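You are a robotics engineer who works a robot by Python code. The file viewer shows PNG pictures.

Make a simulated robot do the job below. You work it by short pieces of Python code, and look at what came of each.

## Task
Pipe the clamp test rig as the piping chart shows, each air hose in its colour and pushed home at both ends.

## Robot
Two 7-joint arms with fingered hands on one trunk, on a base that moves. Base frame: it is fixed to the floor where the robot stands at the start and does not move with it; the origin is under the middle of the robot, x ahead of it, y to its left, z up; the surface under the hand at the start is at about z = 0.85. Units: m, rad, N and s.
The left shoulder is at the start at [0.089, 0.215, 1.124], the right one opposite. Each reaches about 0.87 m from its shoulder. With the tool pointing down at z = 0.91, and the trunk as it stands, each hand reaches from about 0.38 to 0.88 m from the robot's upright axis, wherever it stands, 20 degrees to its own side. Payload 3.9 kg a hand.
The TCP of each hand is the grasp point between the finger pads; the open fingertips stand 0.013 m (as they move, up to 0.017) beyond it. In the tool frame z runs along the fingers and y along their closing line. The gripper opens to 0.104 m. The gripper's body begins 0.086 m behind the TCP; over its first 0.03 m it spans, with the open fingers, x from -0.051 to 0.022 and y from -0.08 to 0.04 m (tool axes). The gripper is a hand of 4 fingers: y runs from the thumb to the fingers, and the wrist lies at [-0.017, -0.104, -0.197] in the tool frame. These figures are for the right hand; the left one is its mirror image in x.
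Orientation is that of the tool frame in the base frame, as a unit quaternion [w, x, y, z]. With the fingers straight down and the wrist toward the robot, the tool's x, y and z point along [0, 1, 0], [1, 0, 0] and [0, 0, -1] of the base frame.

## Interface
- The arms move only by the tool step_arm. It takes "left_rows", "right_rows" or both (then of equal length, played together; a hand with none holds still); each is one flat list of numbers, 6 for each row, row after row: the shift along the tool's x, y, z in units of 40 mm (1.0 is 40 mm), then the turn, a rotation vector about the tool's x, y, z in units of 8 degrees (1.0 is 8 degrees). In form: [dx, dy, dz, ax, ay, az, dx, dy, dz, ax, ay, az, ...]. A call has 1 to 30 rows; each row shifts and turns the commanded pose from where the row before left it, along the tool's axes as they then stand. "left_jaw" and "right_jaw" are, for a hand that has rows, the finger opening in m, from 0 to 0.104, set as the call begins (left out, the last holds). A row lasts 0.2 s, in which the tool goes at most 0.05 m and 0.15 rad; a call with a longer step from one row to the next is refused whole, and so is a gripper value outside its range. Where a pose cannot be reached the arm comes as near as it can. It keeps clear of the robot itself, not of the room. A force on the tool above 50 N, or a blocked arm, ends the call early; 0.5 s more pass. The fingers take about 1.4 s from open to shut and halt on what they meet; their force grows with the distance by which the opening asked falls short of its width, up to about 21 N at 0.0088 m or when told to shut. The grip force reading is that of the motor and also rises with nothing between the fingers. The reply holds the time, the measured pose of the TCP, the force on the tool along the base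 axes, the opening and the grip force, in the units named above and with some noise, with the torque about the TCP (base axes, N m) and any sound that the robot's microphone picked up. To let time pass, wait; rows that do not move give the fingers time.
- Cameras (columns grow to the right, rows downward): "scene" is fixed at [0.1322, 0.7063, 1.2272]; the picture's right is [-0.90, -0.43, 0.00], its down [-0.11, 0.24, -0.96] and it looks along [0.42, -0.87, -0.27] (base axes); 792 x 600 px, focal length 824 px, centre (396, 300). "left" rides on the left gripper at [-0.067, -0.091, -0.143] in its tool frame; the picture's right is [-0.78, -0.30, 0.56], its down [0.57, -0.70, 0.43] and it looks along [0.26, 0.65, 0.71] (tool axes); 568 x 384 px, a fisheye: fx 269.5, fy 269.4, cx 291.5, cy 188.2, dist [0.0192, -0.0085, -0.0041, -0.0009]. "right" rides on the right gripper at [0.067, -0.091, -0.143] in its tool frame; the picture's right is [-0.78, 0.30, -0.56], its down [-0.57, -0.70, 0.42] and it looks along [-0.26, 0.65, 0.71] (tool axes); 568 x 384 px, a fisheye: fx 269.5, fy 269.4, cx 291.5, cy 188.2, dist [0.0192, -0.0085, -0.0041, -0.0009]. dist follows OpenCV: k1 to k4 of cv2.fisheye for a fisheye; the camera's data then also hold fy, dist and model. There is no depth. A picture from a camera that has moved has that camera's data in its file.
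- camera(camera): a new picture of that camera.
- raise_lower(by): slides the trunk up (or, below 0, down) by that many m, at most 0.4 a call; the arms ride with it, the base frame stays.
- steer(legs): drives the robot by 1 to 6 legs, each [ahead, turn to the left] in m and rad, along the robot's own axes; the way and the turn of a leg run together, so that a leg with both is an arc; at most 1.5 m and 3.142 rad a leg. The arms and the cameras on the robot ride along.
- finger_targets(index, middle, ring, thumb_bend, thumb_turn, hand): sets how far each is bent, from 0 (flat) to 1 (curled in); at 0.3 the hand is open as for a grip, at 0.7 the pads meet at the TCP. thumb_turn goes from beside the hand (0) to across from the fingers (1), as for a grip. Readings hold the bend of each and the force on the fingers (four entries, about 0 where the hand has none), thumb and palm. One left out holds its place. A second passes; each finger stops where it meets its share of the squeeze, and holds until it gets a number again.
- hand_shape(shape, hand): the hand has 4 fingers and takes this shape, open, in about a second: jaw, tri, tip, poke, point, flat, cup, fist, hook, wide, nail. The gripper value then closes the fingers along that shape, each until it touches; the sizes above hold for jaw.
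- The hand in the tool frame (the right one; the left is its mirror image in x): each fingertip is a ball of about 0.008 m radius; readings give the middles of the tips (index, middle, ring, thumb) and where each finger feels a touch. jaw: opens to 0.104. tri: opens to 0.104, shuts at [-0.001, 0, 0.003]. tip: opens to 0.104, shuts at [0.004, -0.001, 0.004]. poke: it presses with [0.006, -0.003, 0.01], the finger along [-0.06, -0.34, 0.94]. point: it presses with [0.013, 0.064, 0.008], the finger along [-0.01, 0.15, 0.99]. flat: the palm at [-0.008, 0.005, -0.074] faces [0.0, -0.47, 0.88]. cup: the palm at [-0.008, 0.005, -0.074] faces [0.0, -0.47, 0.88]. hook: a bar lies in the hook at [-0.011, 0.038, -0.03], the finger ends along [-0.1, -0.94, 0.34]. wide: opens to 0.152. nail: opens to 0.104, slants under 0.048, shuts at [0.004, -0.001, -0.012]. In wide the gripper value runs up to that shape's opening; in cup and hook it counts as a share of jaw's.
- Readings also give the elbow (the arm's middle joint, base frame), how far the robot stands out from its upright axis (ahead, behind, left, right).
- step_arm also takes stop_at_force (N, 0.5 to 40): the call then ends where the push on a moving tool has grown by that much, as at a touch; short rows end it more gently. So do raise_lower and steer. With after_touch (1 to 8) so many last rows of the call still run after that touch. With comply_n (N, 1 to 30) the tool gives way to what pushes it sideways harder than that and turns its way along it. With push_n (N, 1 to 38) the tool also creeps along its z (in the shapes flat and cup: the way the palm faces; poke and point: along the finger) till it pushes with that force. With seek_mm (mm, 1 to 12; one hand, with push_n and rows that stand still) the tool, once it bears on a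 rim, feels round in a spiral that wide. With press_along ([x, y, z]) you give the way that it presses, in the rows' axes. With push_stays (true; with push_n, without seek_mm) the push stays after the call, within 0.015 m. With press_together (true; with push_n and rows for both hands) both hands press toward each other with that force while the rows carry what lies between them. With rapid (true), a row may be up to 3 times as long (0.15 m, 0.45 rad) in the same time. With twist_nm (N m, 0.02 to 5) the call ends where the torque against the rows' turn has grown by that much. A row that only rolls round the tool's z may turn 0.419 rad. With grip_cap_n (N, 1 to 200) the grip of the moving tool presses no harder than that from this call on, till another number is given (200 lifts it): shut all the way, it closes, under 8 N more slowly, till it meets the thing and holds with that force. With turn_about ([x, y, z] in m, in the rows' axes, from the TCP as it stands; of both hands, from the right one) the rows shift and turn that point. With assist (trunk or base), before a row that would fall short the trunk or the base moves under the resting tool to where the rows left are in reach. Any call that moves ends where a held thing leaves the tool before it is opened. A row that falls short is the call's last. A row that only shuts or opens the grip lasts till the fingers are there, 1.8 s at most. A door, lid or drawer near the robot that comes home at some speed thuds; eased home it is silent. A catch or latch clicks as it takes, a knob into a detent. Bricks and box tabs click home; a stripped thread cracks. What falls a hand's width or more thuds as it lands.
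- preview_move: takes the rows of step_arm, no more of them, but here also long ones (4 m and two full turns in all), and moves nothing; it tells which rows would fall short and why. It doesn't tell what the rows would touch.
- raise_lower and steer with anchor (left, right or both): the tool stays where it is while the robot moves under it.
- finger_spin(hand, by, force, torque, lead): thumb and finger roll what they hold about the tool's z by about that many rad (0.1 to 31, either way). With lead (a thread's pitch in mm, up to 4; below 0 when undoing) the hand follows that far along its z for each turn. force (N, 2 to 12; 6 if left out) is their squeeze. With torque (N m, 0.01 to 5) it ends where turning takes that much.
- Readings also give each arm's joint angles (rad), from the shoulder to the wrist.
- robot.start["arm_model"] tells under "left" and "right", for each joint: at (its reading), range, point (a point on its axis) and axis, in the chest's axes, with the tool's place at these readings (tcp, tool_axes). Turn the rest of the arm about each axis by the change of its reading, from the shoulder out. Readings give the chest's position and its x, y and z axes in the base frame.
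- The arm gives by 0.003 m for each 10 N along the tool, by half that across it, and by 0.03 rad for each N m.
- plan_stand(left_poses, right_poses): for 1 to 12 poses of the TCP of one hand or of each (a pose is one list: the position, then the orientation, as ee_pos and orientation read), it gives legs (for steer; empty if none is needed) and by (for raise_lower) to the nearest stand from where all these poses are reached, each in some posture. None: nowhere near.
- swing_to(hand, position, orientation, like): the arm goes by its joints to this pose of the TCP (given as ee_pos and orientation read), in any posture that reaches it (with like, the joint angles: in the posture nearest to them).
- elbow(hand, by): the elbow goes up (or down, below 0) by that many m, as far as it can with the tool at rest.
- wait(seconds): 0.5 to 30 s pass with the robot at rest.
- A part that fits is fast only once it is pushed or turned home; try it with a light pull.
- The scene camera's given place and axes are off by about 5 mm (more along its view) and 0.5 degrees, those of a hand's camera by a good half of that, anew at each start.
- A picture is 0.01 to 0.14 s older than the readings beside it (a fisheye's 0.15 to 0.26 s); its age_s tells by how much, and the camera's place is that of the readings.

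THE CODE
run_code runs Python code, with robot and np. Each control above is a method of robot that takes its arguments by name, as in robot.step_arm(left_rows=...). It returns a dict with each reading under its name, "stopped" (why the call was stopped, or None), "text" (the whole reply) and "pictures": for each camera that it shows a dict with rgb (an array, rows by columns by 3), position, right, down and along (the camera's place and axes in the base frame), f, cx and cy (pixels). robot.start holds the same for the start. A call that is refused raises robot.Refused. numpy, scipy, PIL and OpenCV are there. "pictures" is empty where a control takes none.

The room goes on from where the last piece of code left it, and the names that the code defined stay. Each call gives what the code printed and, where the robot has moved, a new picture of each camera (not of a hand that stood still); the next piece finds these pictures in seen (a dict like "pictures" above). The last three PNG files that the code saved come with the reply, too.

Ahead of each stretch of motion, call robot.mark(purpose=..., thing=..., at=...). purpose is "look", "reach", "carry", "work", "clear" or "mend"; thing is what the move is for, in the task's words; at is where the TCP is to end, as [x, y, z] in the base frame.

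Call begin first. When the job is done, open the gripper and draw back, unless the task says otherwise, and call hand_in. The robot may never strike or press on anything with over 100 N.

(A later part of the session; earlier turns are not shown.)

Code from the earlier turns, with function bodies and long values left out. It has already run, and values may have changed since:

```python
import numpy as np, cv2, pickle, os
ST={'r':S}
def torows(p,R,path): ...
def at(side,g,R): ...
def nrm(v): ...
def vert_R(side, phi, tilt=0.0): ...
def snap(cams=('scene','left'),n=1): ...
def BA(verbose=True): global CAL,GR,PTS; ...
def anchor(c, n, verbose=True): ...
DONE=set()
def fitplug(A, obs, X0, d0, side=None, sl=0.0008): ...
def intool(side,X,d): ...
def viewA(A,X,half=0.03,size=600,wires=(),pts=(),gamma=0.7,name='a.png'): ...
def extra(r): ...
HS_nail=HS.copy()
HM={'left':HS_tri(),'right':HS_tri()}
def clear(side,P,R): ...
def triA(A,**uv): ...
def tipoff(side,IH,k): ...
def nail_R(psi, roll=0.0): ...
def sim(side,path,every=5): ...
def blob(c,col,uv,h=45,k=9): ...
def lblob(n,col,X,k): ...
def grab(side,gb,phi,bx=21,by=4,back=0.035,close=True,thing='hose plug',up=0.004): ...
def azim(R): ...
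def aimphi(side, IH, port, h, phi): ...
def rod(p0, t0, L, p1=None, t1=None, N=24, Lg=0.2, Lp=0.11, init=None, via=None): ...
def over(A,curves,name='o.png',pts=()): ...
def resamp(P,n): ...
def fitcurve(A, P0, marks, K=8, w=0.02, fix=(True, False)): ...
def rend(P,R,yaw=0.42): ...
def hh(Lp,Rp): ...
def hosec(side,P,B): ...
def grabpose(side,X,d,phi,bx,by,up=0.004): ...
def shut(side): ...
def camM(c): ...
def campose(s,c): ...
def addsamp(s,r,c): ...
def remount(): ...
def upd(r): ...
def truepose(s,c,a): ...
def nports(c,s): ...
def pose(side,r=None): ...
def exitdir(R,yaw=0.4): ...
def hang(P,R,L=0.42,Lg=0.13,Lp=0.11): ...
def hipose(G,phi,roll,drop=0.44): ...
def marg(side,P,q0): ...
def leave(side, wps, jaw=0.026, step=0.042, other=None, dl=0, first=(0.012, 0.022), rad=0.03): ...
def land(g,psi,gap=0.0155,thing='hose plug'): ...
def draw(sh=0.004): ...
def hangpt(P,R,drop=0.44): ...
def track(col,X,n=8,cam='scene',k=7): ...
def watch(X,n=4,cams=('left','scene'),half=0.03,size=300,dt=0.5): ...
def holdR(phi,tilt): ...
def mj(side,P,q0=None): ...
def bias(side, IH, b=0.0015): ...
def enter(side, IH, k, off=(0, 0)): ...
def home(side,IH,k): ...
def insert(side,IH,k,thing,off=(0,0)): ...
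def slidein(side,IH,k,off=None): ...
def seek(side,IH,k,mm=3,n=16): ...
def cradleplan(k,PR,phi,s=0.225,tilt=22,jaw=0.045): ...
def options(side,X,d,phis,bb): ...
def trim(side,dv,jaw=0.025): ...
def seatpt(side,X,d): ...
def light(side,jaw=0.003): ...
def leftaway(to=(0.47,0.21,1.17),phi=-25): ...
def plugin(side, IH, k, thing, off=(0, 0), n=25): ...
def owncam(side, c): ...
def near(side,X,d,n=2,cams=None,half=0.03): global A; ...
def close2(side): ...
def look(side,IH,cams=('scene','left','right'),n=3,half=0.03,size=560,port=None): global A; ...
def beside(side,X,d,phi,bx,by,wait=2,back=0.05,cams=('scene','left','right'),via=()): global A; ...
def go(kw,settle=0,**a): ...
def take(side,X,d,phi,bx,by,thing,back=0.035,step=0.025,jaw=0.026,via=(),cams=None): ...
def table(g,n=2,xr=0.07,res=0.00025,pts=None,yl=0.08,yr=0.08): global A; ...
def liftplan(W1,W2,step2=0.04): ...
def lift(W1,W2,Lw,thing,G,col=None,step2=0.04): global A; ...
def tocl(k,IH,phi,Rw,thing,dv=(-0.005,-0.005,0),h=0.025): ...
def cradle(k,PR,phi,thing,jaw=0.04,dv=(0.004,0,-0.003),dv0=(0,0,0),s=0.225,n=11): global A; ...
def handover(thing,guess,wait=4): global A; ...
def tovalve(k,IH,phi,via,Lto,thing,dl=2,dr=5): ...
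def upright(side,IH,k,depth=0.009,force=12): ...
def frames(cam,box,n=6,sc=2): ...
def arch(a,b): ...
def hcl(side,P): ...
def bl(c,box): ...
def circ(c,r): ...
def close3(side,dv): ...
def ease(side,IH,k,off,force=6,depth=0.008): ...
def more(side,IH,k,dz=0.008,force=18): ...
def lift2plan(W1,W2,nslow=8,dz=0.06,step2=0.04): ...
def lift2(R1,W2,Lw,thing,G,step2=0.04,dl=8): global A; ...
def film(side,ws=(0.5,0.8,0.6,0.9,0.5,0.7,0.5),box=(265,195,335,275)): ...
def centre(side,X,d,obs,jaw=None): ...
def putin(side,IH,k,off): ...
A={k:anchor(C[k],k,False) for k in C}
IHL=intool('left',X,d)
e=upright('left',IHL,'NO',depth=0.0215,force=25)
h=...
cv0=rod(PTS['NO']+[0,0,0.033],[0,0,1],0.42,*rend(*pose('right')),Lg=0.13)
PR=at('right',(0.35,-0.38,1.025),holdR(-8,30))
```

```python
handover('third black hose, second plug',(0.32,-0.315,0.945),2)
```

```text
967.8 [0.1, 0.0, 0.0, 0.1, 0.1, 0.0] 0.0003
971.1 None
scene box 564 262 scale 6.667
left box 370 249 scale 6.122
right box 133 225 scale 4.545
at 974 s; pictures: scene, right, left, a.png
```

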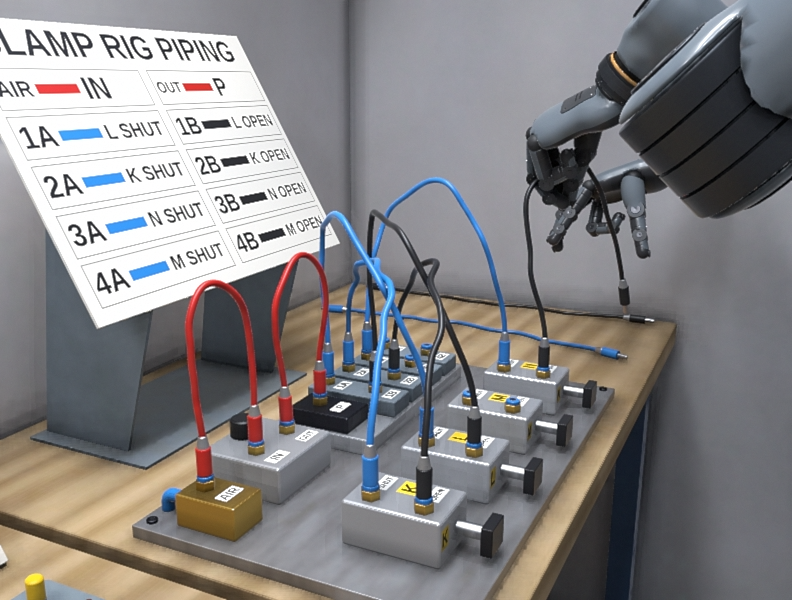

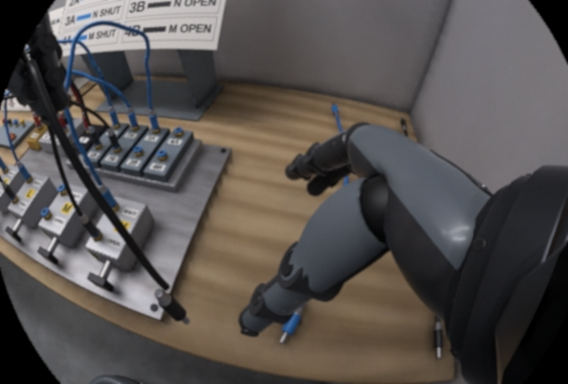

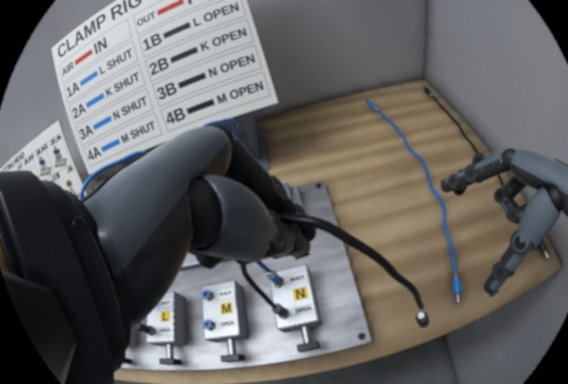

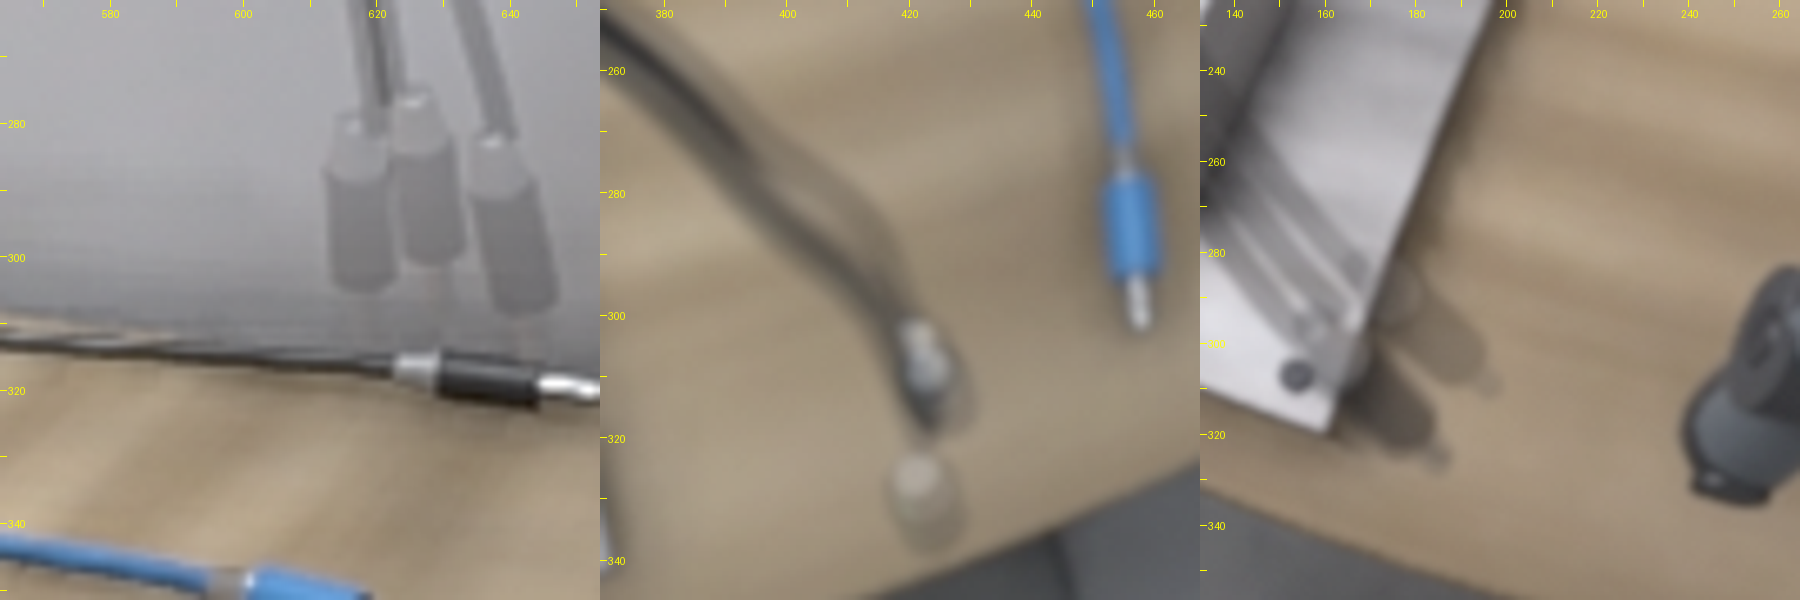

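```python
X=triA(A,scene=(628,296),left=(423,318),right=(174,306));d=nrm([-0.1,-0.25,-0.96])
SKIP=set()
P,Rg,ring=grabpose('right',X,d,0,18,9);print(P,mj('right',(P,Rg)),{k:v for k,v in clear('right',P,Rg).items() if v[0]<0.03})
beside('right',X,d,0,18,9,wait=10,back=0.055)
```

```text
tri [ 0.2961 -0.3055  0.9649] [array([ 0.3, -0.1]), array([-0.6, -0.9]), array([-0. ,  1.1])]
[ 0.2938 -0.3037  0.9722] (0.31, 4) {}
rows 9 hand-hand (0.126, 8, 12, 3)
  right {} q [-0.45  0.31  0.09  2.17  0.43 -1.05 -0.03] elbow [-0.16 -0.31  1.14]
right t 979.4  [ 0.2957 -0.3612  0.9798] F [0.8, -0.1, -0.1] ff [0.0, 0.0, 0.1, 0.1, 0.0] 
scene {'tip': (629.8, 313.6), 'front': (629.0, 304.4), 'rear': (627.6, 287.2), 'top': (627.0, 280.0)}
left {'tip': (423.6, 320.8), 'front': (423.0, 319.0), 'rear': (421.8, 315.1), 'top': (421.2, 313.3)}
right {'tip': (209.2, 222.1), 'front': (210.9, 211.6), 'rear': (214.7, 189.3), 'top': (216.6, 178.7)}
scene box 601 268 scale 11.111
left box 391 286 scale 9.677
right box 163 151 scale 6.122
at 989 s; pictures: scene, right, a.png
```

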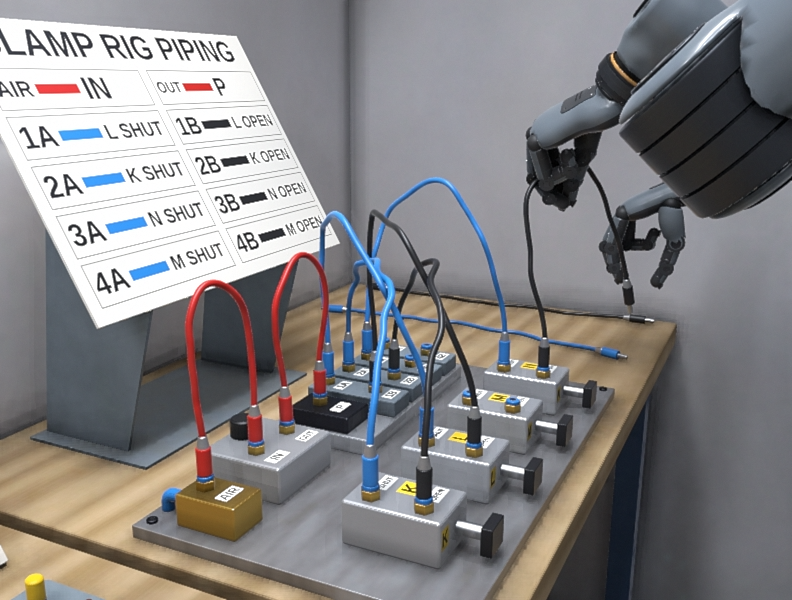

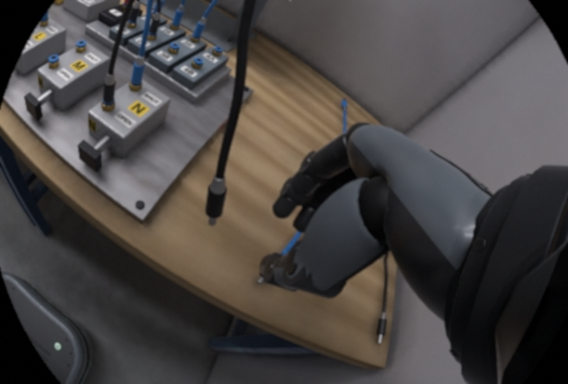

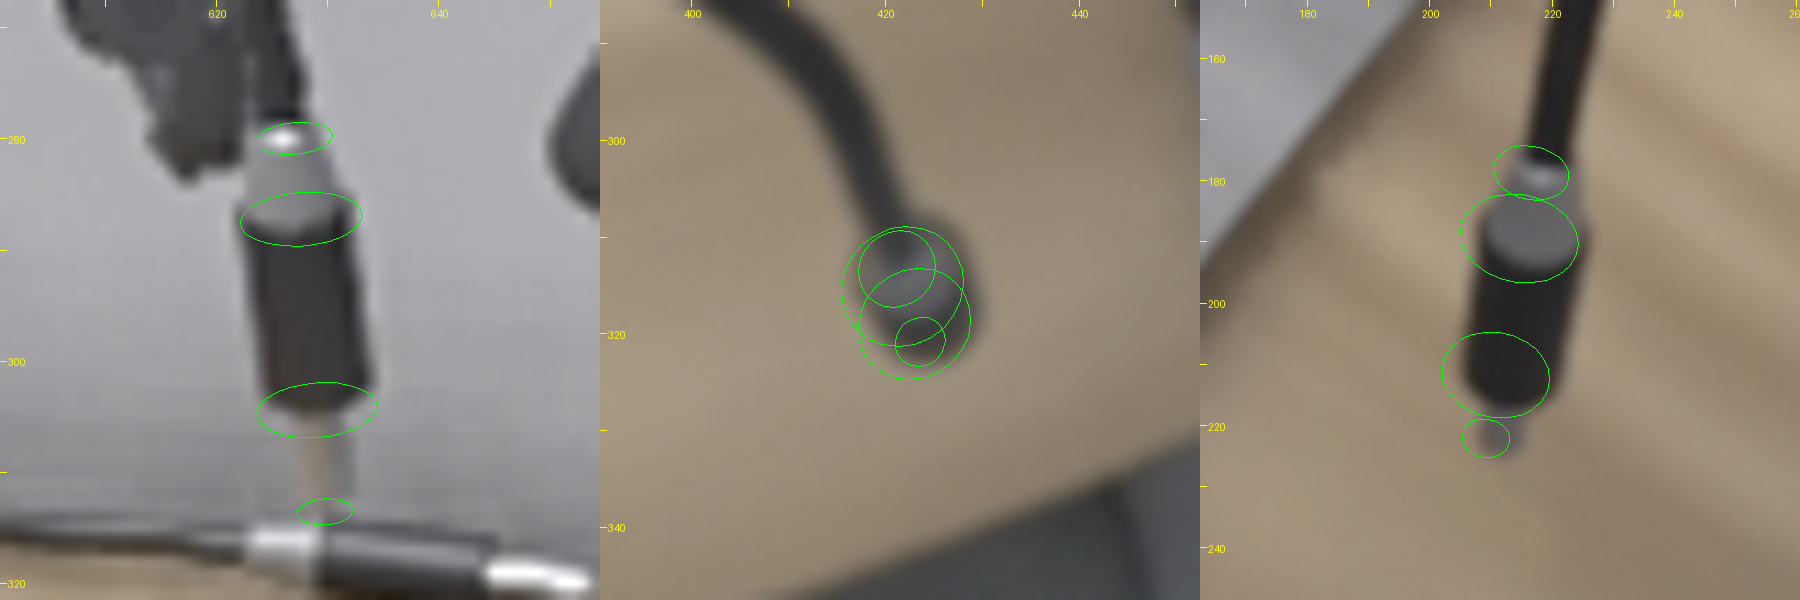

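```python
X,d=fitplug(A,[('scene','tip',(630.3,312.8),.8),('scene','front',(629.2,302.8),.5),('scene','rear',(627,286.5),.5),('scene','top',(626.2,279.3),.6),('right','rear',(217,188),.6),('right','front',(213.3,210.7),.6),('right','tip',(211.7,222),.7),('right','top',(219,177.3),.7),('left','rear',(422.8,313.7),.9)],X,d)
take('right',X,d,0,18,9,'third black hose, second plug',back=0.02)
```

```text
res [-0.6 -0.8 -0.8  0.7 -0.1 -0.8 -0.1 -0.6 -0.1  0.2 -0.1  0.9 -0.2  0.2 -0.2 -0.2 -0.4 -0.  -0.   0. ]
centre [ 0.2969 -0.3066  0.9661] dir [-0.119 -0.269 -0.956] tip [ 0.2939 -0.3133  0.9422]
rows 5 hand-hand (0.076, 4, 12, 3)
  right {} q [-0.45  0.22 -0.06  2.2   0.21 -1.06  0.06] elbow [-0.16 -0.28  1.14]
right t 991.2  [ 0.2959 -0.3049  0.9719] F [-0.8, 1.2, 0.6] ff [0.1, 0.0, 0.0, 0.0, 0.0] 
off [ 0.5  0.1 -1.1]
scene {'tip': (629.8, 312.2), 'front': (628.8, 303.1), 'rear': (626.9, 286.1), 'top': (626.2, 278.9)}
right {'tip': (273.4, 255.8), 'front': (278.3, 247.0), 'rear': (288.7, 228.2), 'top': (293.6, 219.2)}
scene box 604 271 scale 13.043
right box 241 196 scale 7.143
centre [-2.   1.6  5.2] at tips [-1.6  1.8  4. ] dir [-0.31 -0.15  0.94]
at 991 s; pictures: scene, right, a.png
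```

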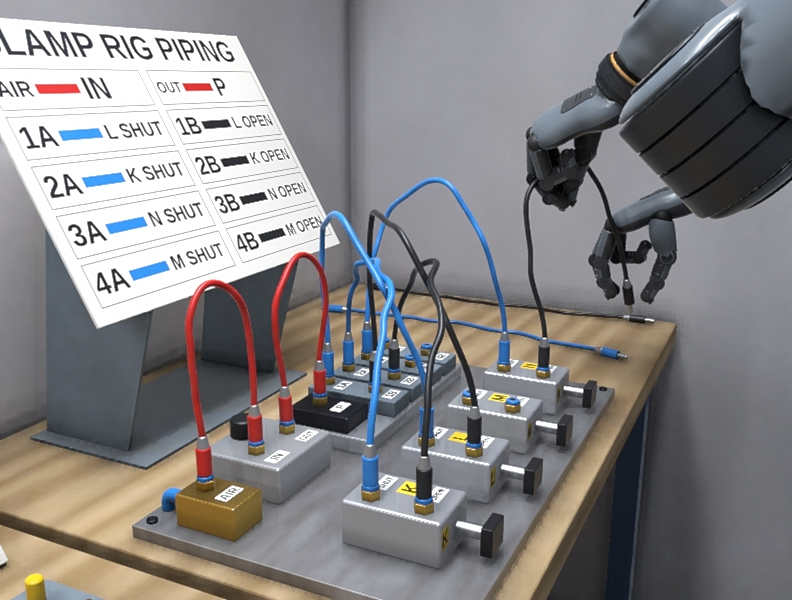

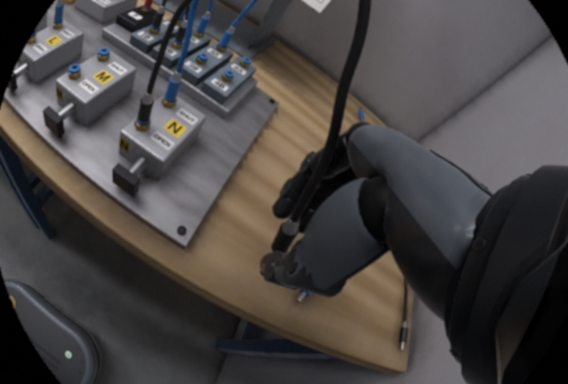

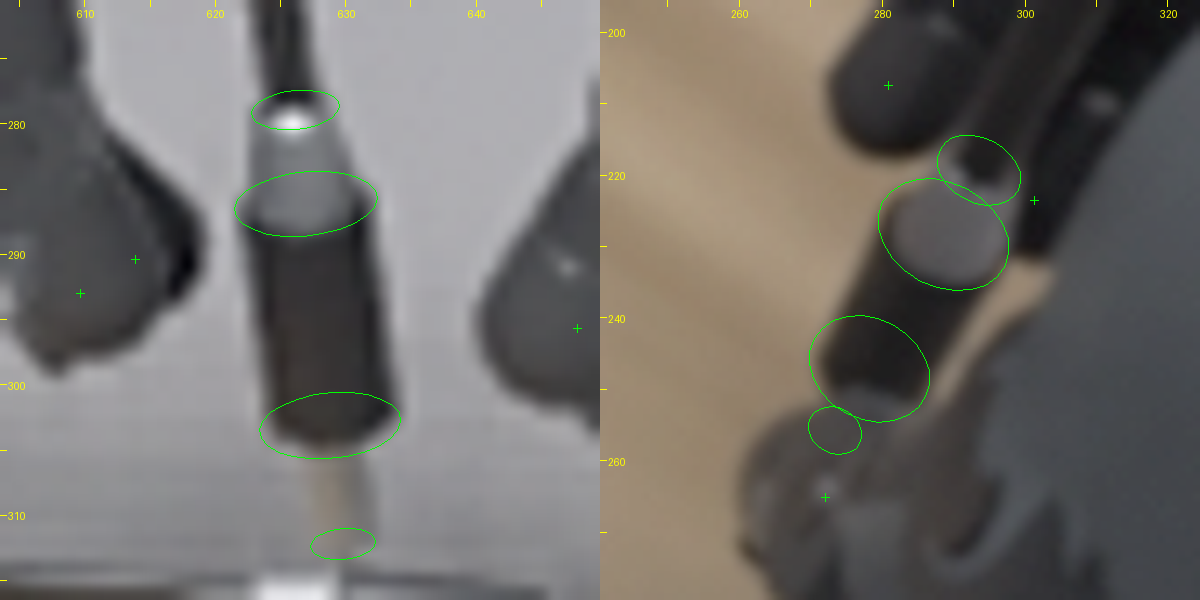

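```python
print(close3('right',(-0.0005,0,-0.0005)));near('right',X,d,n=3,cams=('scene','left','right'))
```

```text
light t 993.5 0.0071 [3.0, 2.0, 0.0, 0.1, 4.7, 0.0] [[0.0083, 0.0097, 0.0042], [-0.0115, 0.0091, 0.0033], [-0.0302, -0.006, -0.0629], [0.0, -0.0116, 0.0014]]
t 994.2 grip [9.2, 11.3, 0.1, 0.0, 17.3, 0.0] [[0.0081, 0.0094, 0.0043], [-0.0117, 0.0093, 0.0044], [-0.0298, -0.0036, -0.0641], [0.0002, -0.0101, 0.0015]]
True
scene {'tip': (629.8, 312.2), 'front': (628.8, 303.1), 'rear': (626.9, 286.1), 'top': (626.2, 278.9)}
left {'tip': (425.0, 319.9), 'front': (424.2, 317.9), 'rear': (422.5, 313.7), 'top': (421.7, 311.7)}
right {'tip': (272.9, 256.1), 'front': (277.7, 247.4), 'rear': (288.0, 228.7), 'top': (292.9, 219.7)}
scene box 604 271 scale 13.043
left box 397 289 scale 11.538
right box 240 196 scale 7.143
centre [-1.9  1.4  5.8] at tips [-1.3  1.7  4. ] dir [-0.31 -0.15  0.94]
at 994 s; pictures: scene, right, a.png
```

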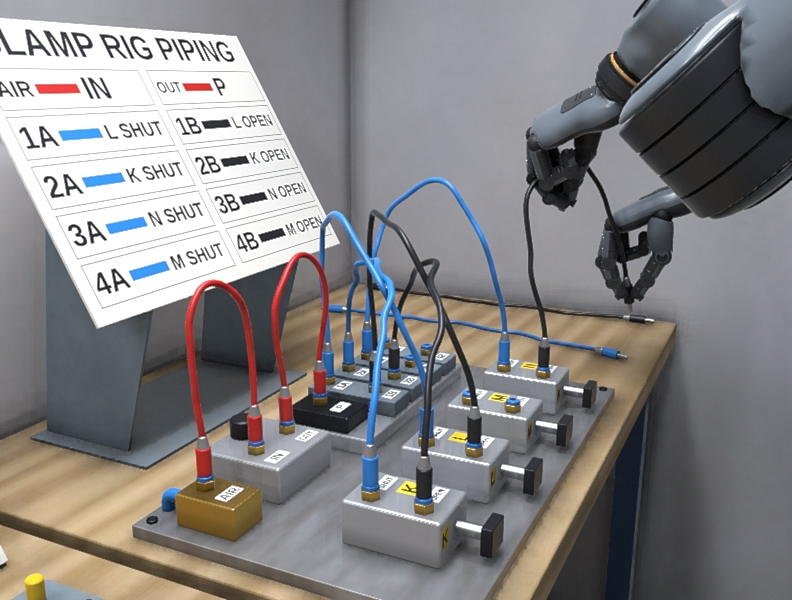

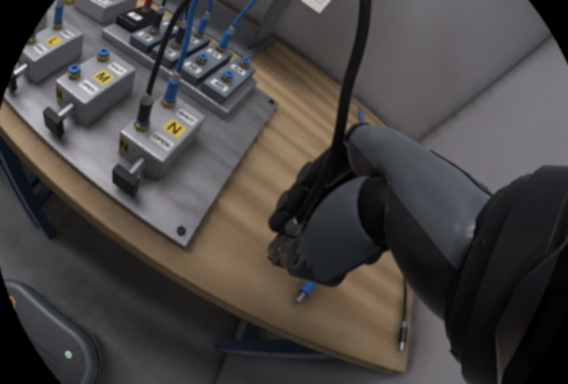

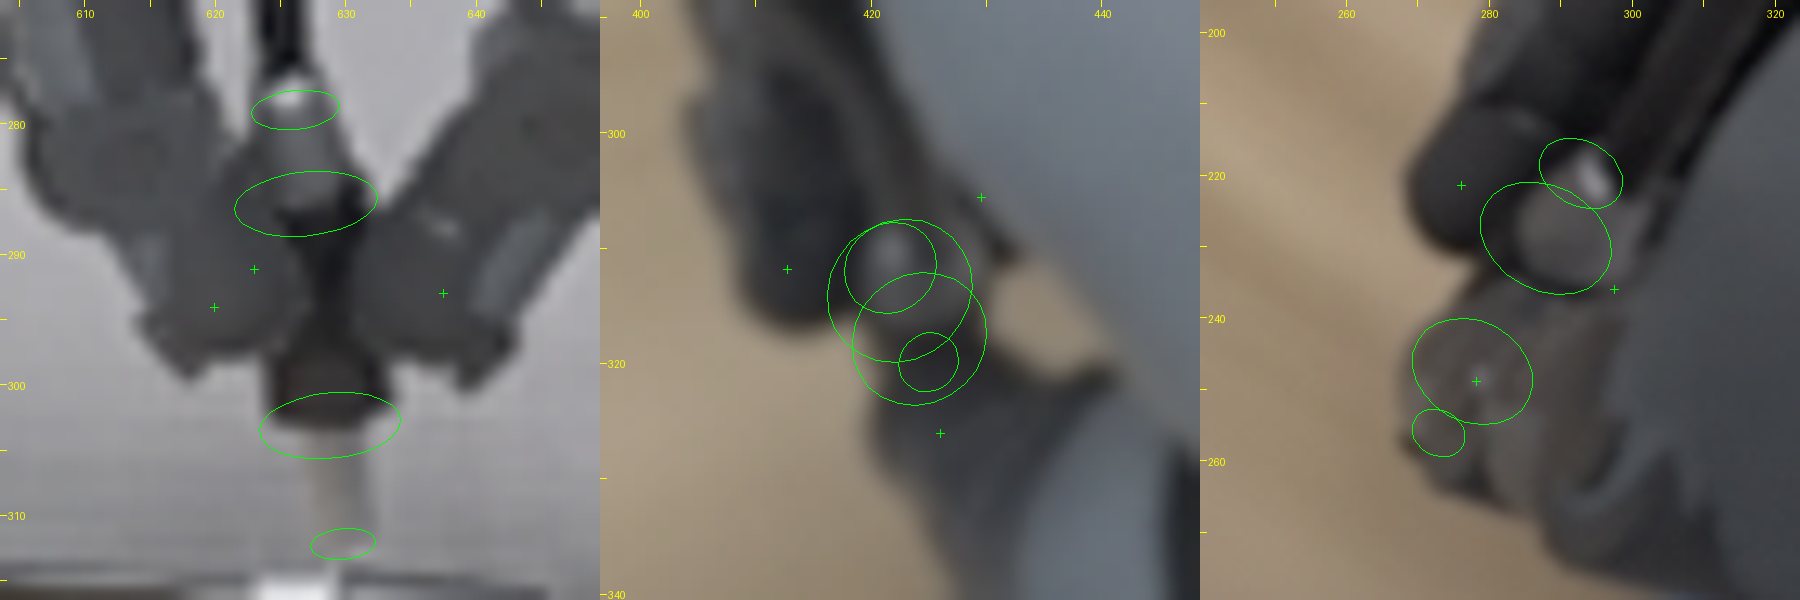

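```python
X,d=fitplug(A,[('scene','tip',(630.2,311),.7),('scene','front',(629,301.5),.6),('scene','rear',(626.8,285),.6),('scene','top',(625.8,277.3),.6),('left','top',(422,310),.9),('right','rear',(290.7,228),.7),('right','top',(296.3,219),.7)],X,d,side='right',sl=0.002)
IHR=intool('right',X,d);IHR=(IHR[0],nrm(IHR[1]+[0.07,0,0]));SKIP={'B3'}
for phi in (0,12,22):
    Pi=aimphi('right',IHR,PTS['B3'],-0.014,phi);print(phi,{k:v for k,v in clear('right',*Pi).items() if v[0]<0.025},mj('right',Pi),hcl('right',Pi))
X,d=tovalve('B3',IHR,15,[aimphi('right',IHR,(0.42,-0.255,0.91),0.06,8)],((0.36,-0.02,1.21),-12),'third black hose to 3B',dl=2,dr=4)
```

```text
res [ 0.1 -0.1  0.   0.5 -0.1 -0.6 -0.1  0.2  0.9  0.3  0.1 -0.  -0.4 -0.3 -0.3  0.3 -0.  -0.1 -0. ]
in tool: centre [-2.8  1.8  4.2] dir [-0.296 -0.179  0.938]
centre [ 0.2972 -0.3075  0.9676] dir [-0.143 -0.256 -0.956] tip [ 0.2936 -0.3139  0.9437]
0 {'blocks': (0.015, 12), 'ports': (0.02, 5)} (0.38, 2) {'L-': 0.073, 'L+': 0.079, 'K+': 0.04, 'K-': 0.031, 'N+': 0.012}
12 {'blocks': (0.015, 12), 'ports': (0.017, 5)} (0.51, 2) {'L-': 0.069, 'L+': 0.075, 'K+': 0.036, 'K-': 0.027, 'N+': 0.012}
22 {'blocks': (0.015, 12), 'ports': (0.016, 5)} (0.61, 2) {'L-': 0.065, 'L+': 0.072, 'K+': 0.034, 'K-': 0.023, 'N+': 0.01}
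rows 17 hand-hand (0.07, 0, 12, 3)
  left {} q [ 0.7   0.67 -0.82  2.31  0.58 -1.52  1.23] elbow [0.16 0.36 1.24]
  right {} q [ 0.21  0.13 -0.22  1.48  0.42 -0.82 -0.02] elbow [ 0.04 -0.25  1.13]
  n 9 margin 0.20 row 8 joint 4 end q [ 0.7   0.67 -0.82  2.31  0.58 -1.52  1.23] elbow [0.16 0.36 1.24]
left t 999.2  [ 0.3589 -0.0201  1.2092] F [-0.7, 0.6, -0.6] ff [0.1, 0.1, 0.0, 0.1, 0.0] 
right t 999.2  [ 0.504  -0.1262  0.9443] F [-0.9, 0.3, -0.9] ff [10.7, 13.0, 0.1, 0.0, 17.8] 
scene {'tip': (412.3, 351.7), 'front': (412.4, 341.1), 'rear': (412.5, 321.4), 'top': (412.6, 313.1)} port [410.5 355.2]
left {'tip': (353.1, 212.4), 'front': (352.0, 209.1), 'rear': (349.8, 202.6), 'top': (348.8, 199.7)} port [352.6 213.1]
right {'tip': (273.1, 257.0), 'front': (279.4, 248.5), 'rear': (292.6, 230.3), 'top': (298.9, 221.6)} port [271.7 257.7]
scene box 387 312 scale 11.2
left box 336 193 scale 18.667
right box 240 204 scale 6.829
tip off [-1.9 -0.7  4.4] [[0.0081, 0.0094, 0.0043], [-0.0117, 0.0093, 0.0044], [-0.0298, -0.0036, -0.0641], [-0.0011, -0.0086, 0.0016]]
at 999 s; pictures: scene, right, left, a.png
```

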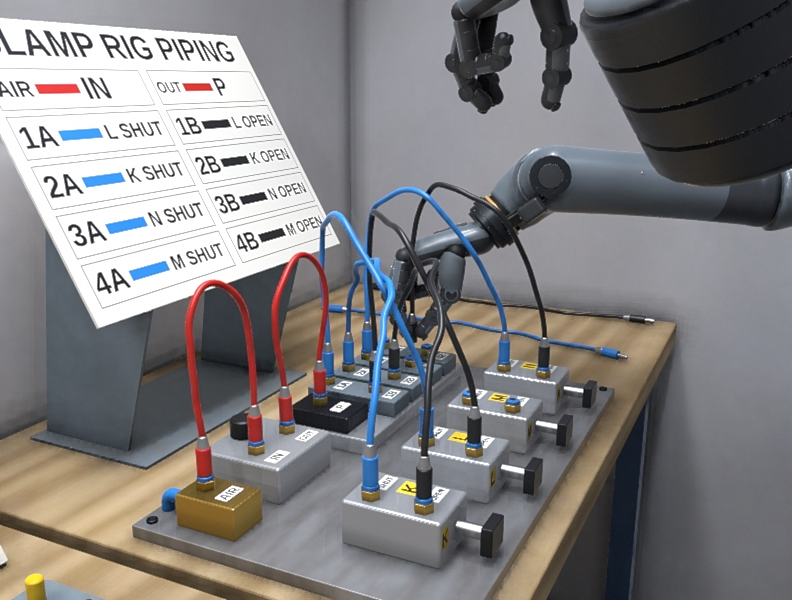

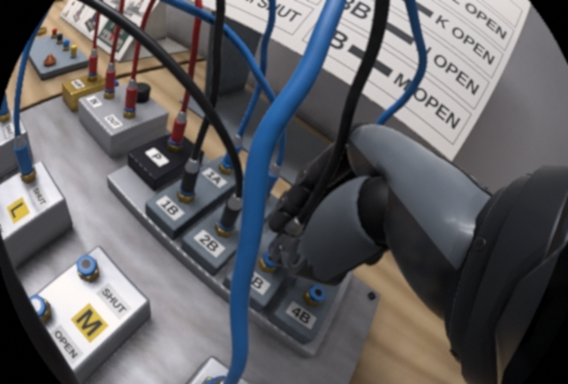

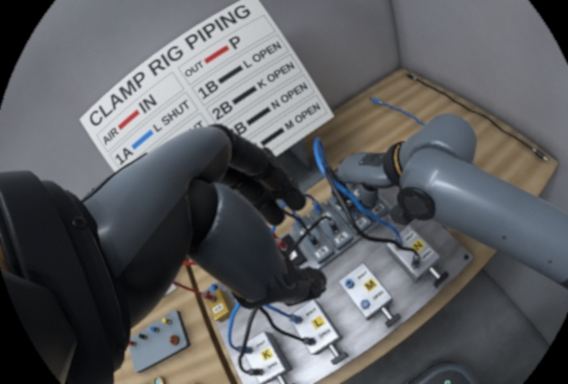

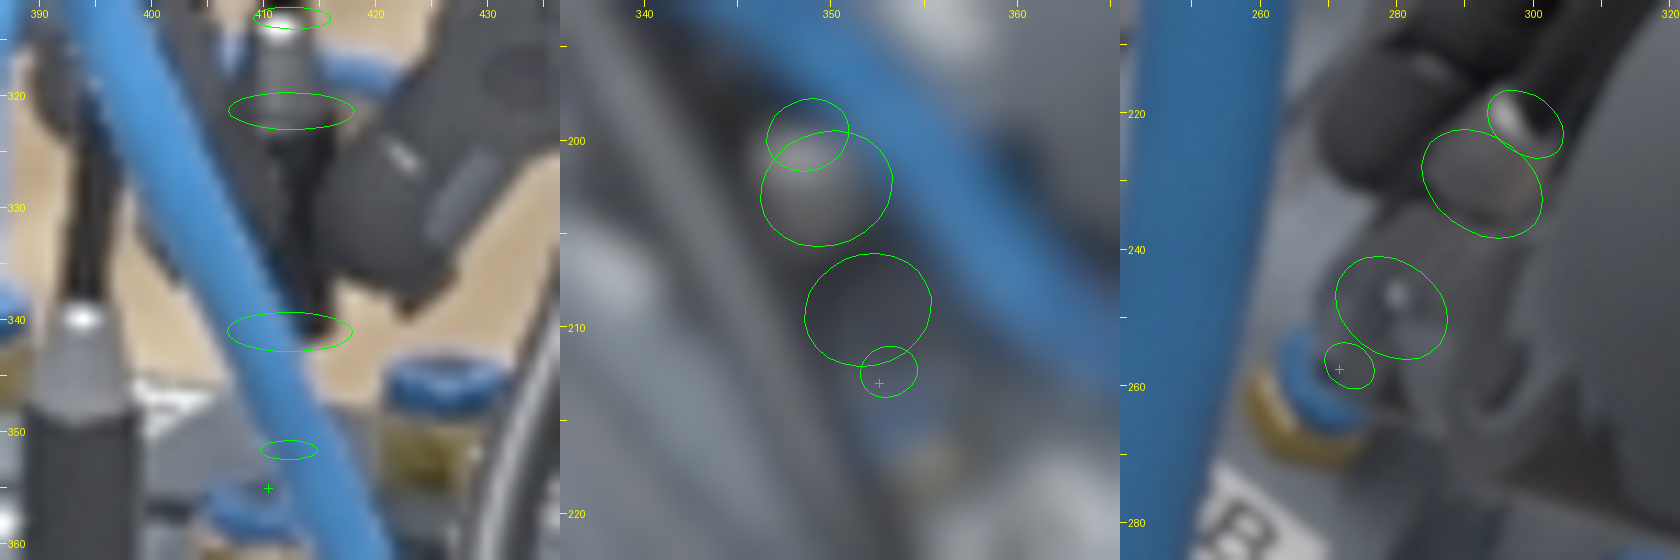

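```python
C=snap(('scene','left','right'),10);A={k:anchor(C[k],k,False) for k in C}
viewA(A,PTS['B3']+[0,0,0.024],0.032,620,gamma=0.5)
X,d=fitplug(A,[('scene','front',(411.3,340.7),.7),('scene','rear',(411.6,321.5),.6),('scene','top',(411.7,313.3),.6),('right','rear',(291.7,228.7),.7),('right','top',(297.7,220),.7),('left','top',(348.3,200.5),.8),('left','rear',(349.3,203.2),.8)],X,d,side='right',sl=0.002)
print(intool('right',X,d),(X+d*0.025-PTS['B3'])*1000)
```

```text
scene box 383 308 scale 11.481
left box 333 189 scale 18.235
right box 240 198 scale 7.209
res [ 0.1  0.4  0.2 -0.1  0.3 -0.1  0.1  0.1 -0.3 -0.  -0.3 -0.6 -0.2 -0.6 -0.7 -0.2 -0.   0.1  0. ]
in tool: centre [-2.2  2.7  4.4] dir [-0.26  -0.169  0.951]
centre [ 0.5079 -0.1259  0.9397] dir [ 0.02  -0.031 -0.999] tip [ 0.5084 -0.1266  0.9147]
(array([-0.0022,  0.0027,  0.0044]), array([-0.2603, -0.1687,  0.9507])) [-0.6581 -0.4714  4.5767]
at 999 s; pictures: a.png
```

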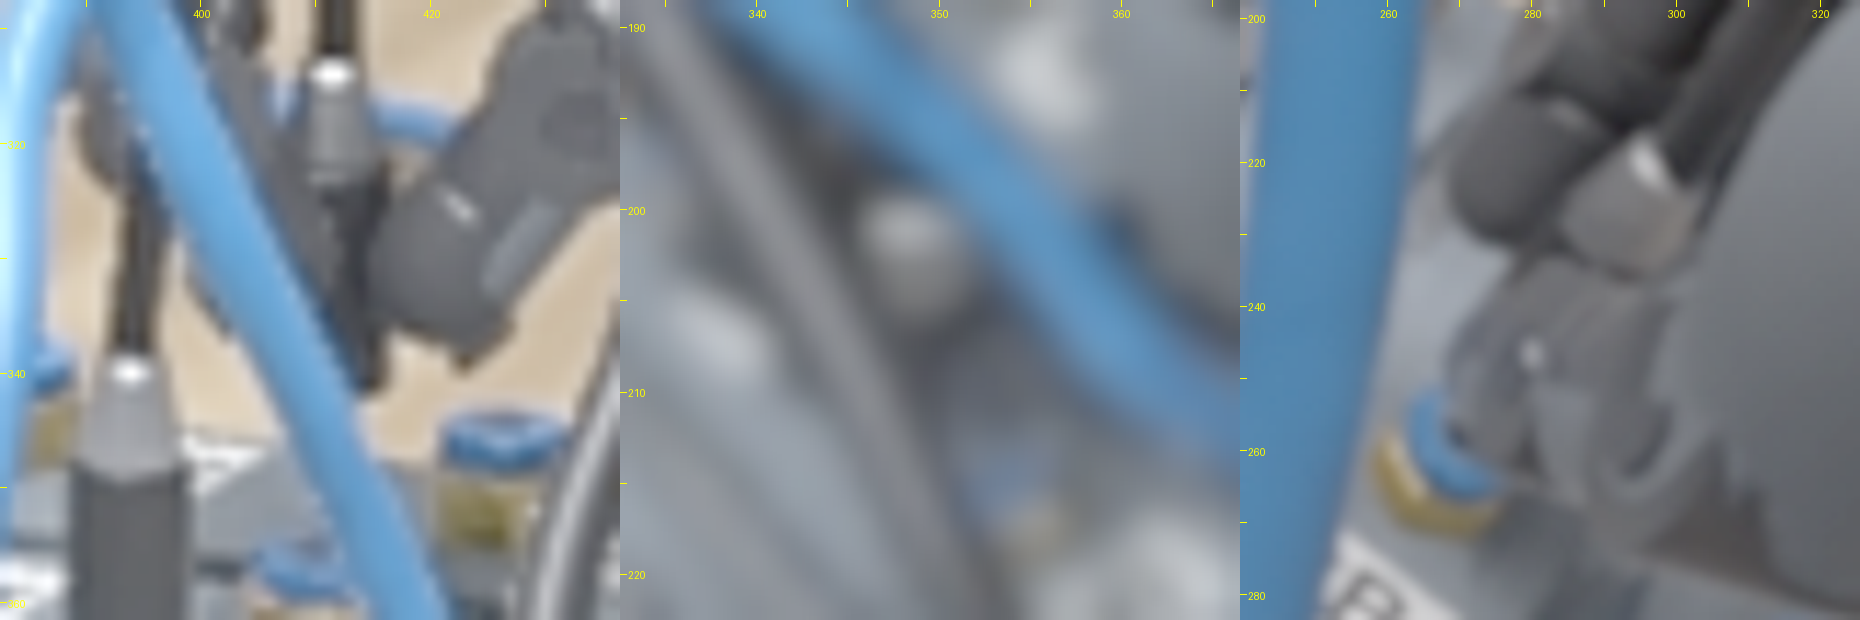

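```python
IHR=intool('right',X,nrm(d+[0,0.03,0]))
def putin(side,IH,k,off):
    p,R=pose(side);e=tipoff(side,IH,k);o=np.r_[off,0]
    path=[(p-o-[0,0,max(0,e[2]-0.003)],R)]+[(p-o-[0,0,e[2]-z],R) for z in (min(0.001,e[2]-0.0005),-0.0015,-0.004)]
    r=upd(robot.step_arm(**{side+'_rows':torows(p,R,path)},stop_at_force=6));e=tipoff(side,IH,k)
    print('ease',r['t'],r['stopped'] and r['stopped'][:16],np.round(e*1000,1),r[side+'_force'],r[side+'_finger forces'])
    if r['stopped'] or e[2]>-0.002 or r[side+'_force'][2]>4: return None
    return pushhome(side,IH,k)
def pushhome(side,IH,k):
    e=tipoff(side,IH,k);e=upright(side,IH,k,depth=0.0135+e[2]+0.0115,force=26);h=ST['r'].get('heard')
    if not h and e[2]<-0.008 and not ST['r']['stopped']: h=more(side,IH,k,0.008)
    if h: DONE.add(k)
    return h
robot.mark(purpose='work',thing='third black hose into 3B',at=[float(v) for v in pose('right')[0]-[0,0,0.018]])
h=putin('right',IHR,'B3',np.array([-0.0009,0.0003]))
X,d=look('right',IHR,port='B3',n=5,size=620)
```

```text
ease 1000.5 None [ 1.3  0.6 -0.6] [0.2, -2.2, 3.7] [11.2, 14.5, 0.0, 0.0, 18.7, 0.1]
scene {'tip': (409.3, 355.7), 'front': (409.6, 345.2), 'rear': (410.2, 325.6), 'top': (410.5, 317.3)} port [410.5 355.2]
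left {'tip': (351.8, 213.0), 'front': (350.8, 209.8), 'rear': (348.7, 203.6), 'top': (347.8, 200.8)} port [352.4 213.1]
right {'tip': (272.3, 253.6), 'front': (278.4, 245.2), 'rear': (291.4, 227.2), 'top': (297.5, 218.6)} port [272.3 254.7]
scene box 384 316 scale 12.4
left box 335 193 scale 20.667
right box 239 201 scale 7.561
tip off [ 1.3  0.6 -0.6] [[0.0081, 0.0094, 0.0043], [-0.0117, 0.0093, 0.0044], [-0.0298, -0.0036, -0.0641], [-0.0011, -0.0086, 0.0016]]
at 1001 s; pictures: scene, right, a.png
```

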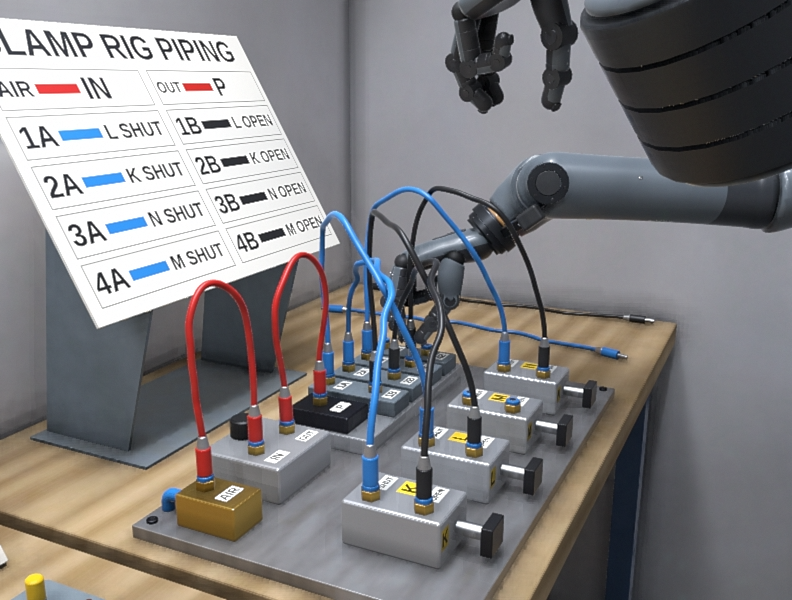

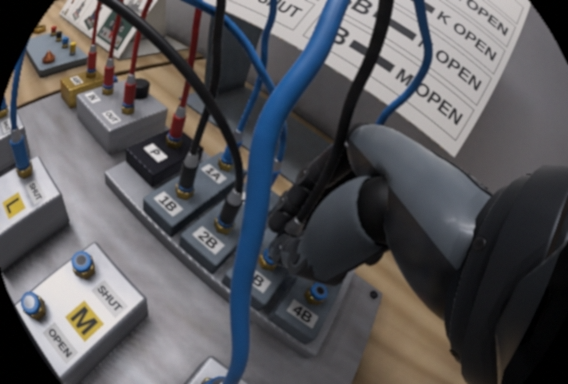

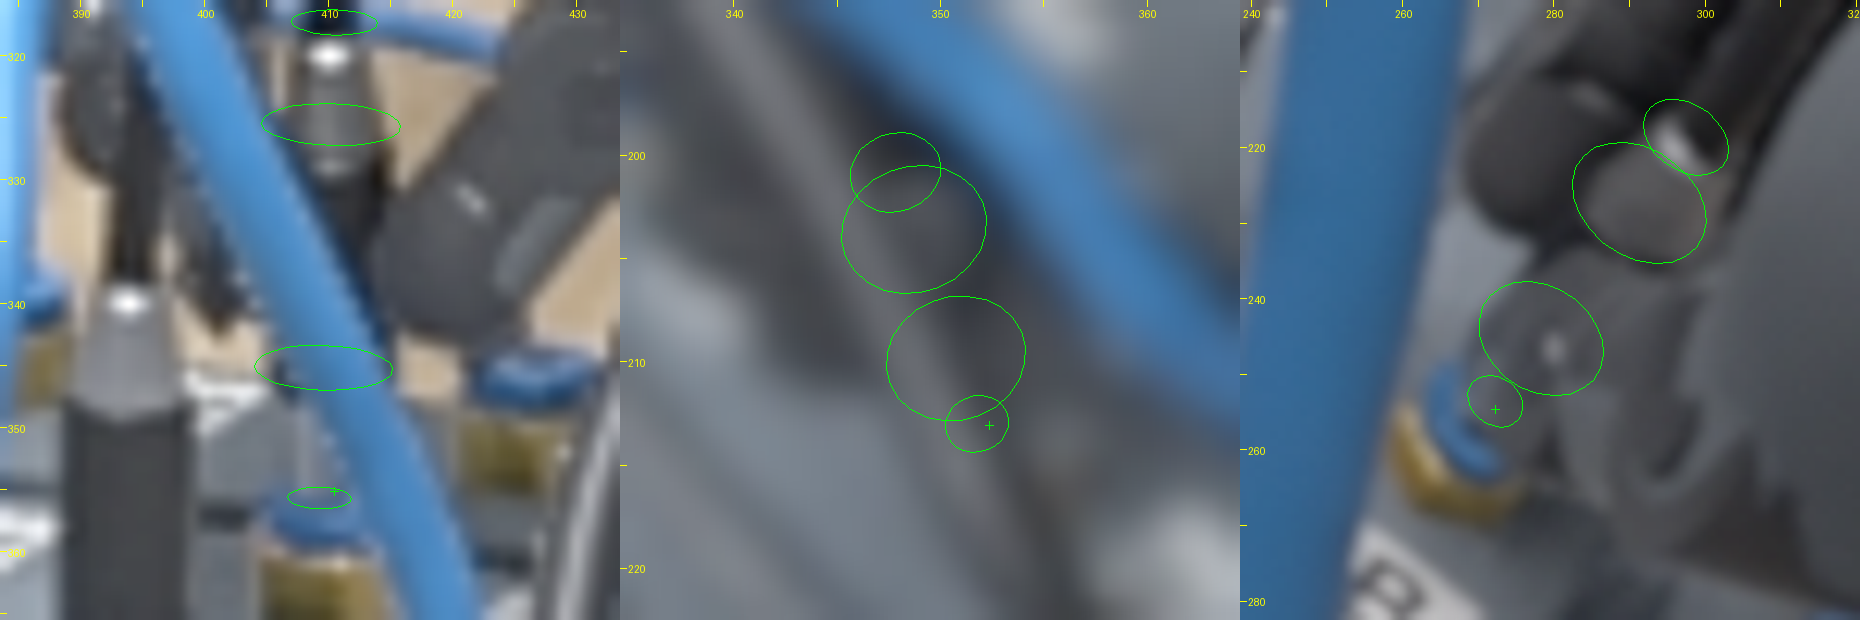

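```python
p,R=pose('right');lat=np.array([0,-0.0012,0])
path=[(p+lat*min(1,f*3)-[0,0,0.021*f],R) for f in (0.12,0.25,0.4,0.55,0.7,0.85,1)]
r=upd(robot.step_arm(right_rows=torows(p,R,path),stop_at_force=24));h=r.get('heard')
print(r['stopped'],h,np.round(tipoff('right',IHR,'B3')*1000,1),r['right_force'],r['right_finger forces'],r['right_fingertips'])
X,d=look('right',IHR,cams=('scene','right'),port='B3',n=4,size=620)
```

```text
None snap [  1.    0.2 -13.9] [-3.3, 0.1, 15.3] [13.0, 15.3, 0.1, 0.1, 22.8, 0.0] [[0.0081, 0.0094, 0.0043], [-0.0115, 0.0099, 0.0042], [-0.0298, -0.0036, -0.0641], [-0.0019, -0.0092, 0.0013]]
scene {'tip': (409.6, 366.3), 'front': (410.0, 355.8), 'rear': (410.8, 336.4), 'top': (411.2, 328.2)} port [410.5 355.2]
right {'tip': (273.6, 254.3), 'front': (279.7, 246.0), 'rear': (292.8, 228.1), 'top': (299.0, 219.5)} port [280.  245.9]
scene box 385 327 scale 12.4
right box 240 202 scale 7.561
tip off [  1.    0.2 -13.9] [[0.0081, 0.0094, 0.0043], [-0.0115, 0.0099, 0.0042], [-0.0298, -0.0036, -0.0641], [-0.0019, -0.0092, 0.0013]]
at 1002 s; pictures: scene, right, a.png
```

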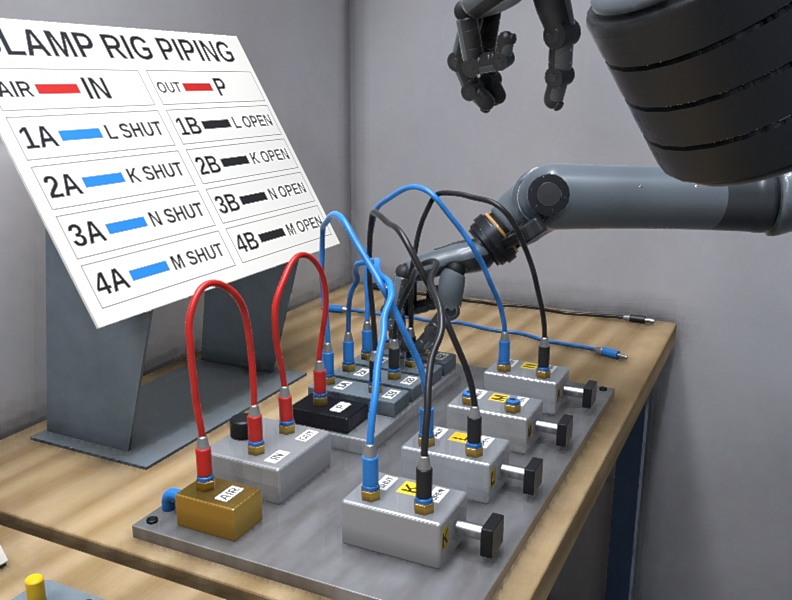

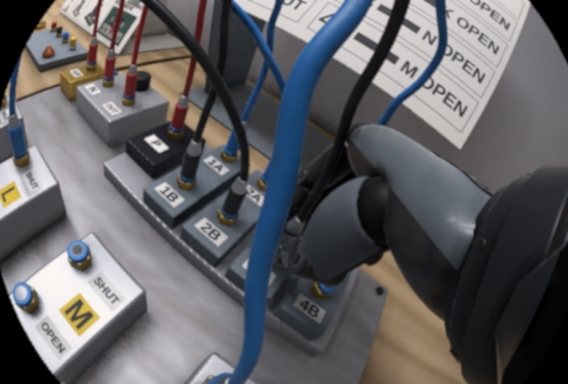

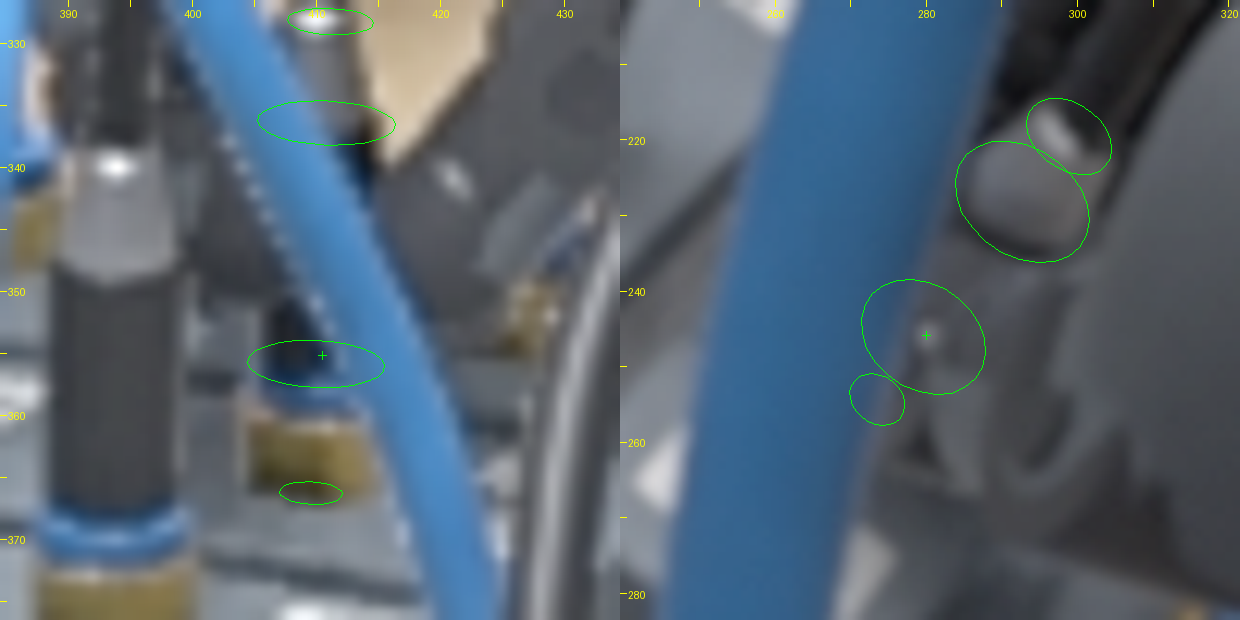

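```python
DONE.add('B3');SKIP={'B3'};p,R=pose('right')
g=np.array([0.331,-0.399,0.857]);psi=np.radians(166)
u=np.array([-np.sin(psi),np.cos(psi),0.])
hov=at('right',g-0.0185*u+[0,0,0.05],nail_R(psi))
kw=leave('right',[(p+[-0.02,-0.07,0.055],R),((0.42,-0.30,0.985),vert_R('right',np.radians(-40))),hov],step=0.036,first=(0.008,0.02))
assert ST['ok']
robot.mark(purpose='reach',thing='blue hose for 4A to M SHUT',at=[float(v) for v in hov[0]])
r=go(kw,right_jaw=0.026);print(r['stopped'],r.get('heard'),r['right_force'])
r=upd(robot.hand_shape(shape='nail',hand='right'));HM['right']=HS_nail
SKIP=set()
table(g,pts=[g],yl=0.06,yr=0.08)
```

```text
rows 29 hand-hand (0.129, 12, 0, 22)
  right {'ports': (0.009, 0, 5)} q [ 0.23 -0.12  0.25  1.25 -0.75 -1.71  1.98] elbow [ 0.04 -0.19  1.13]
right t 1008.3  [ 0.3305 -0.3801  0.8963] F [0.1, -0.2, -0.2] ff [0.1, 0.1, 0.0, 0.1, 0.0] 
None None [0.1, -0.2, -0.2]
at 1010 s; pictures: scene, right, a.png
```

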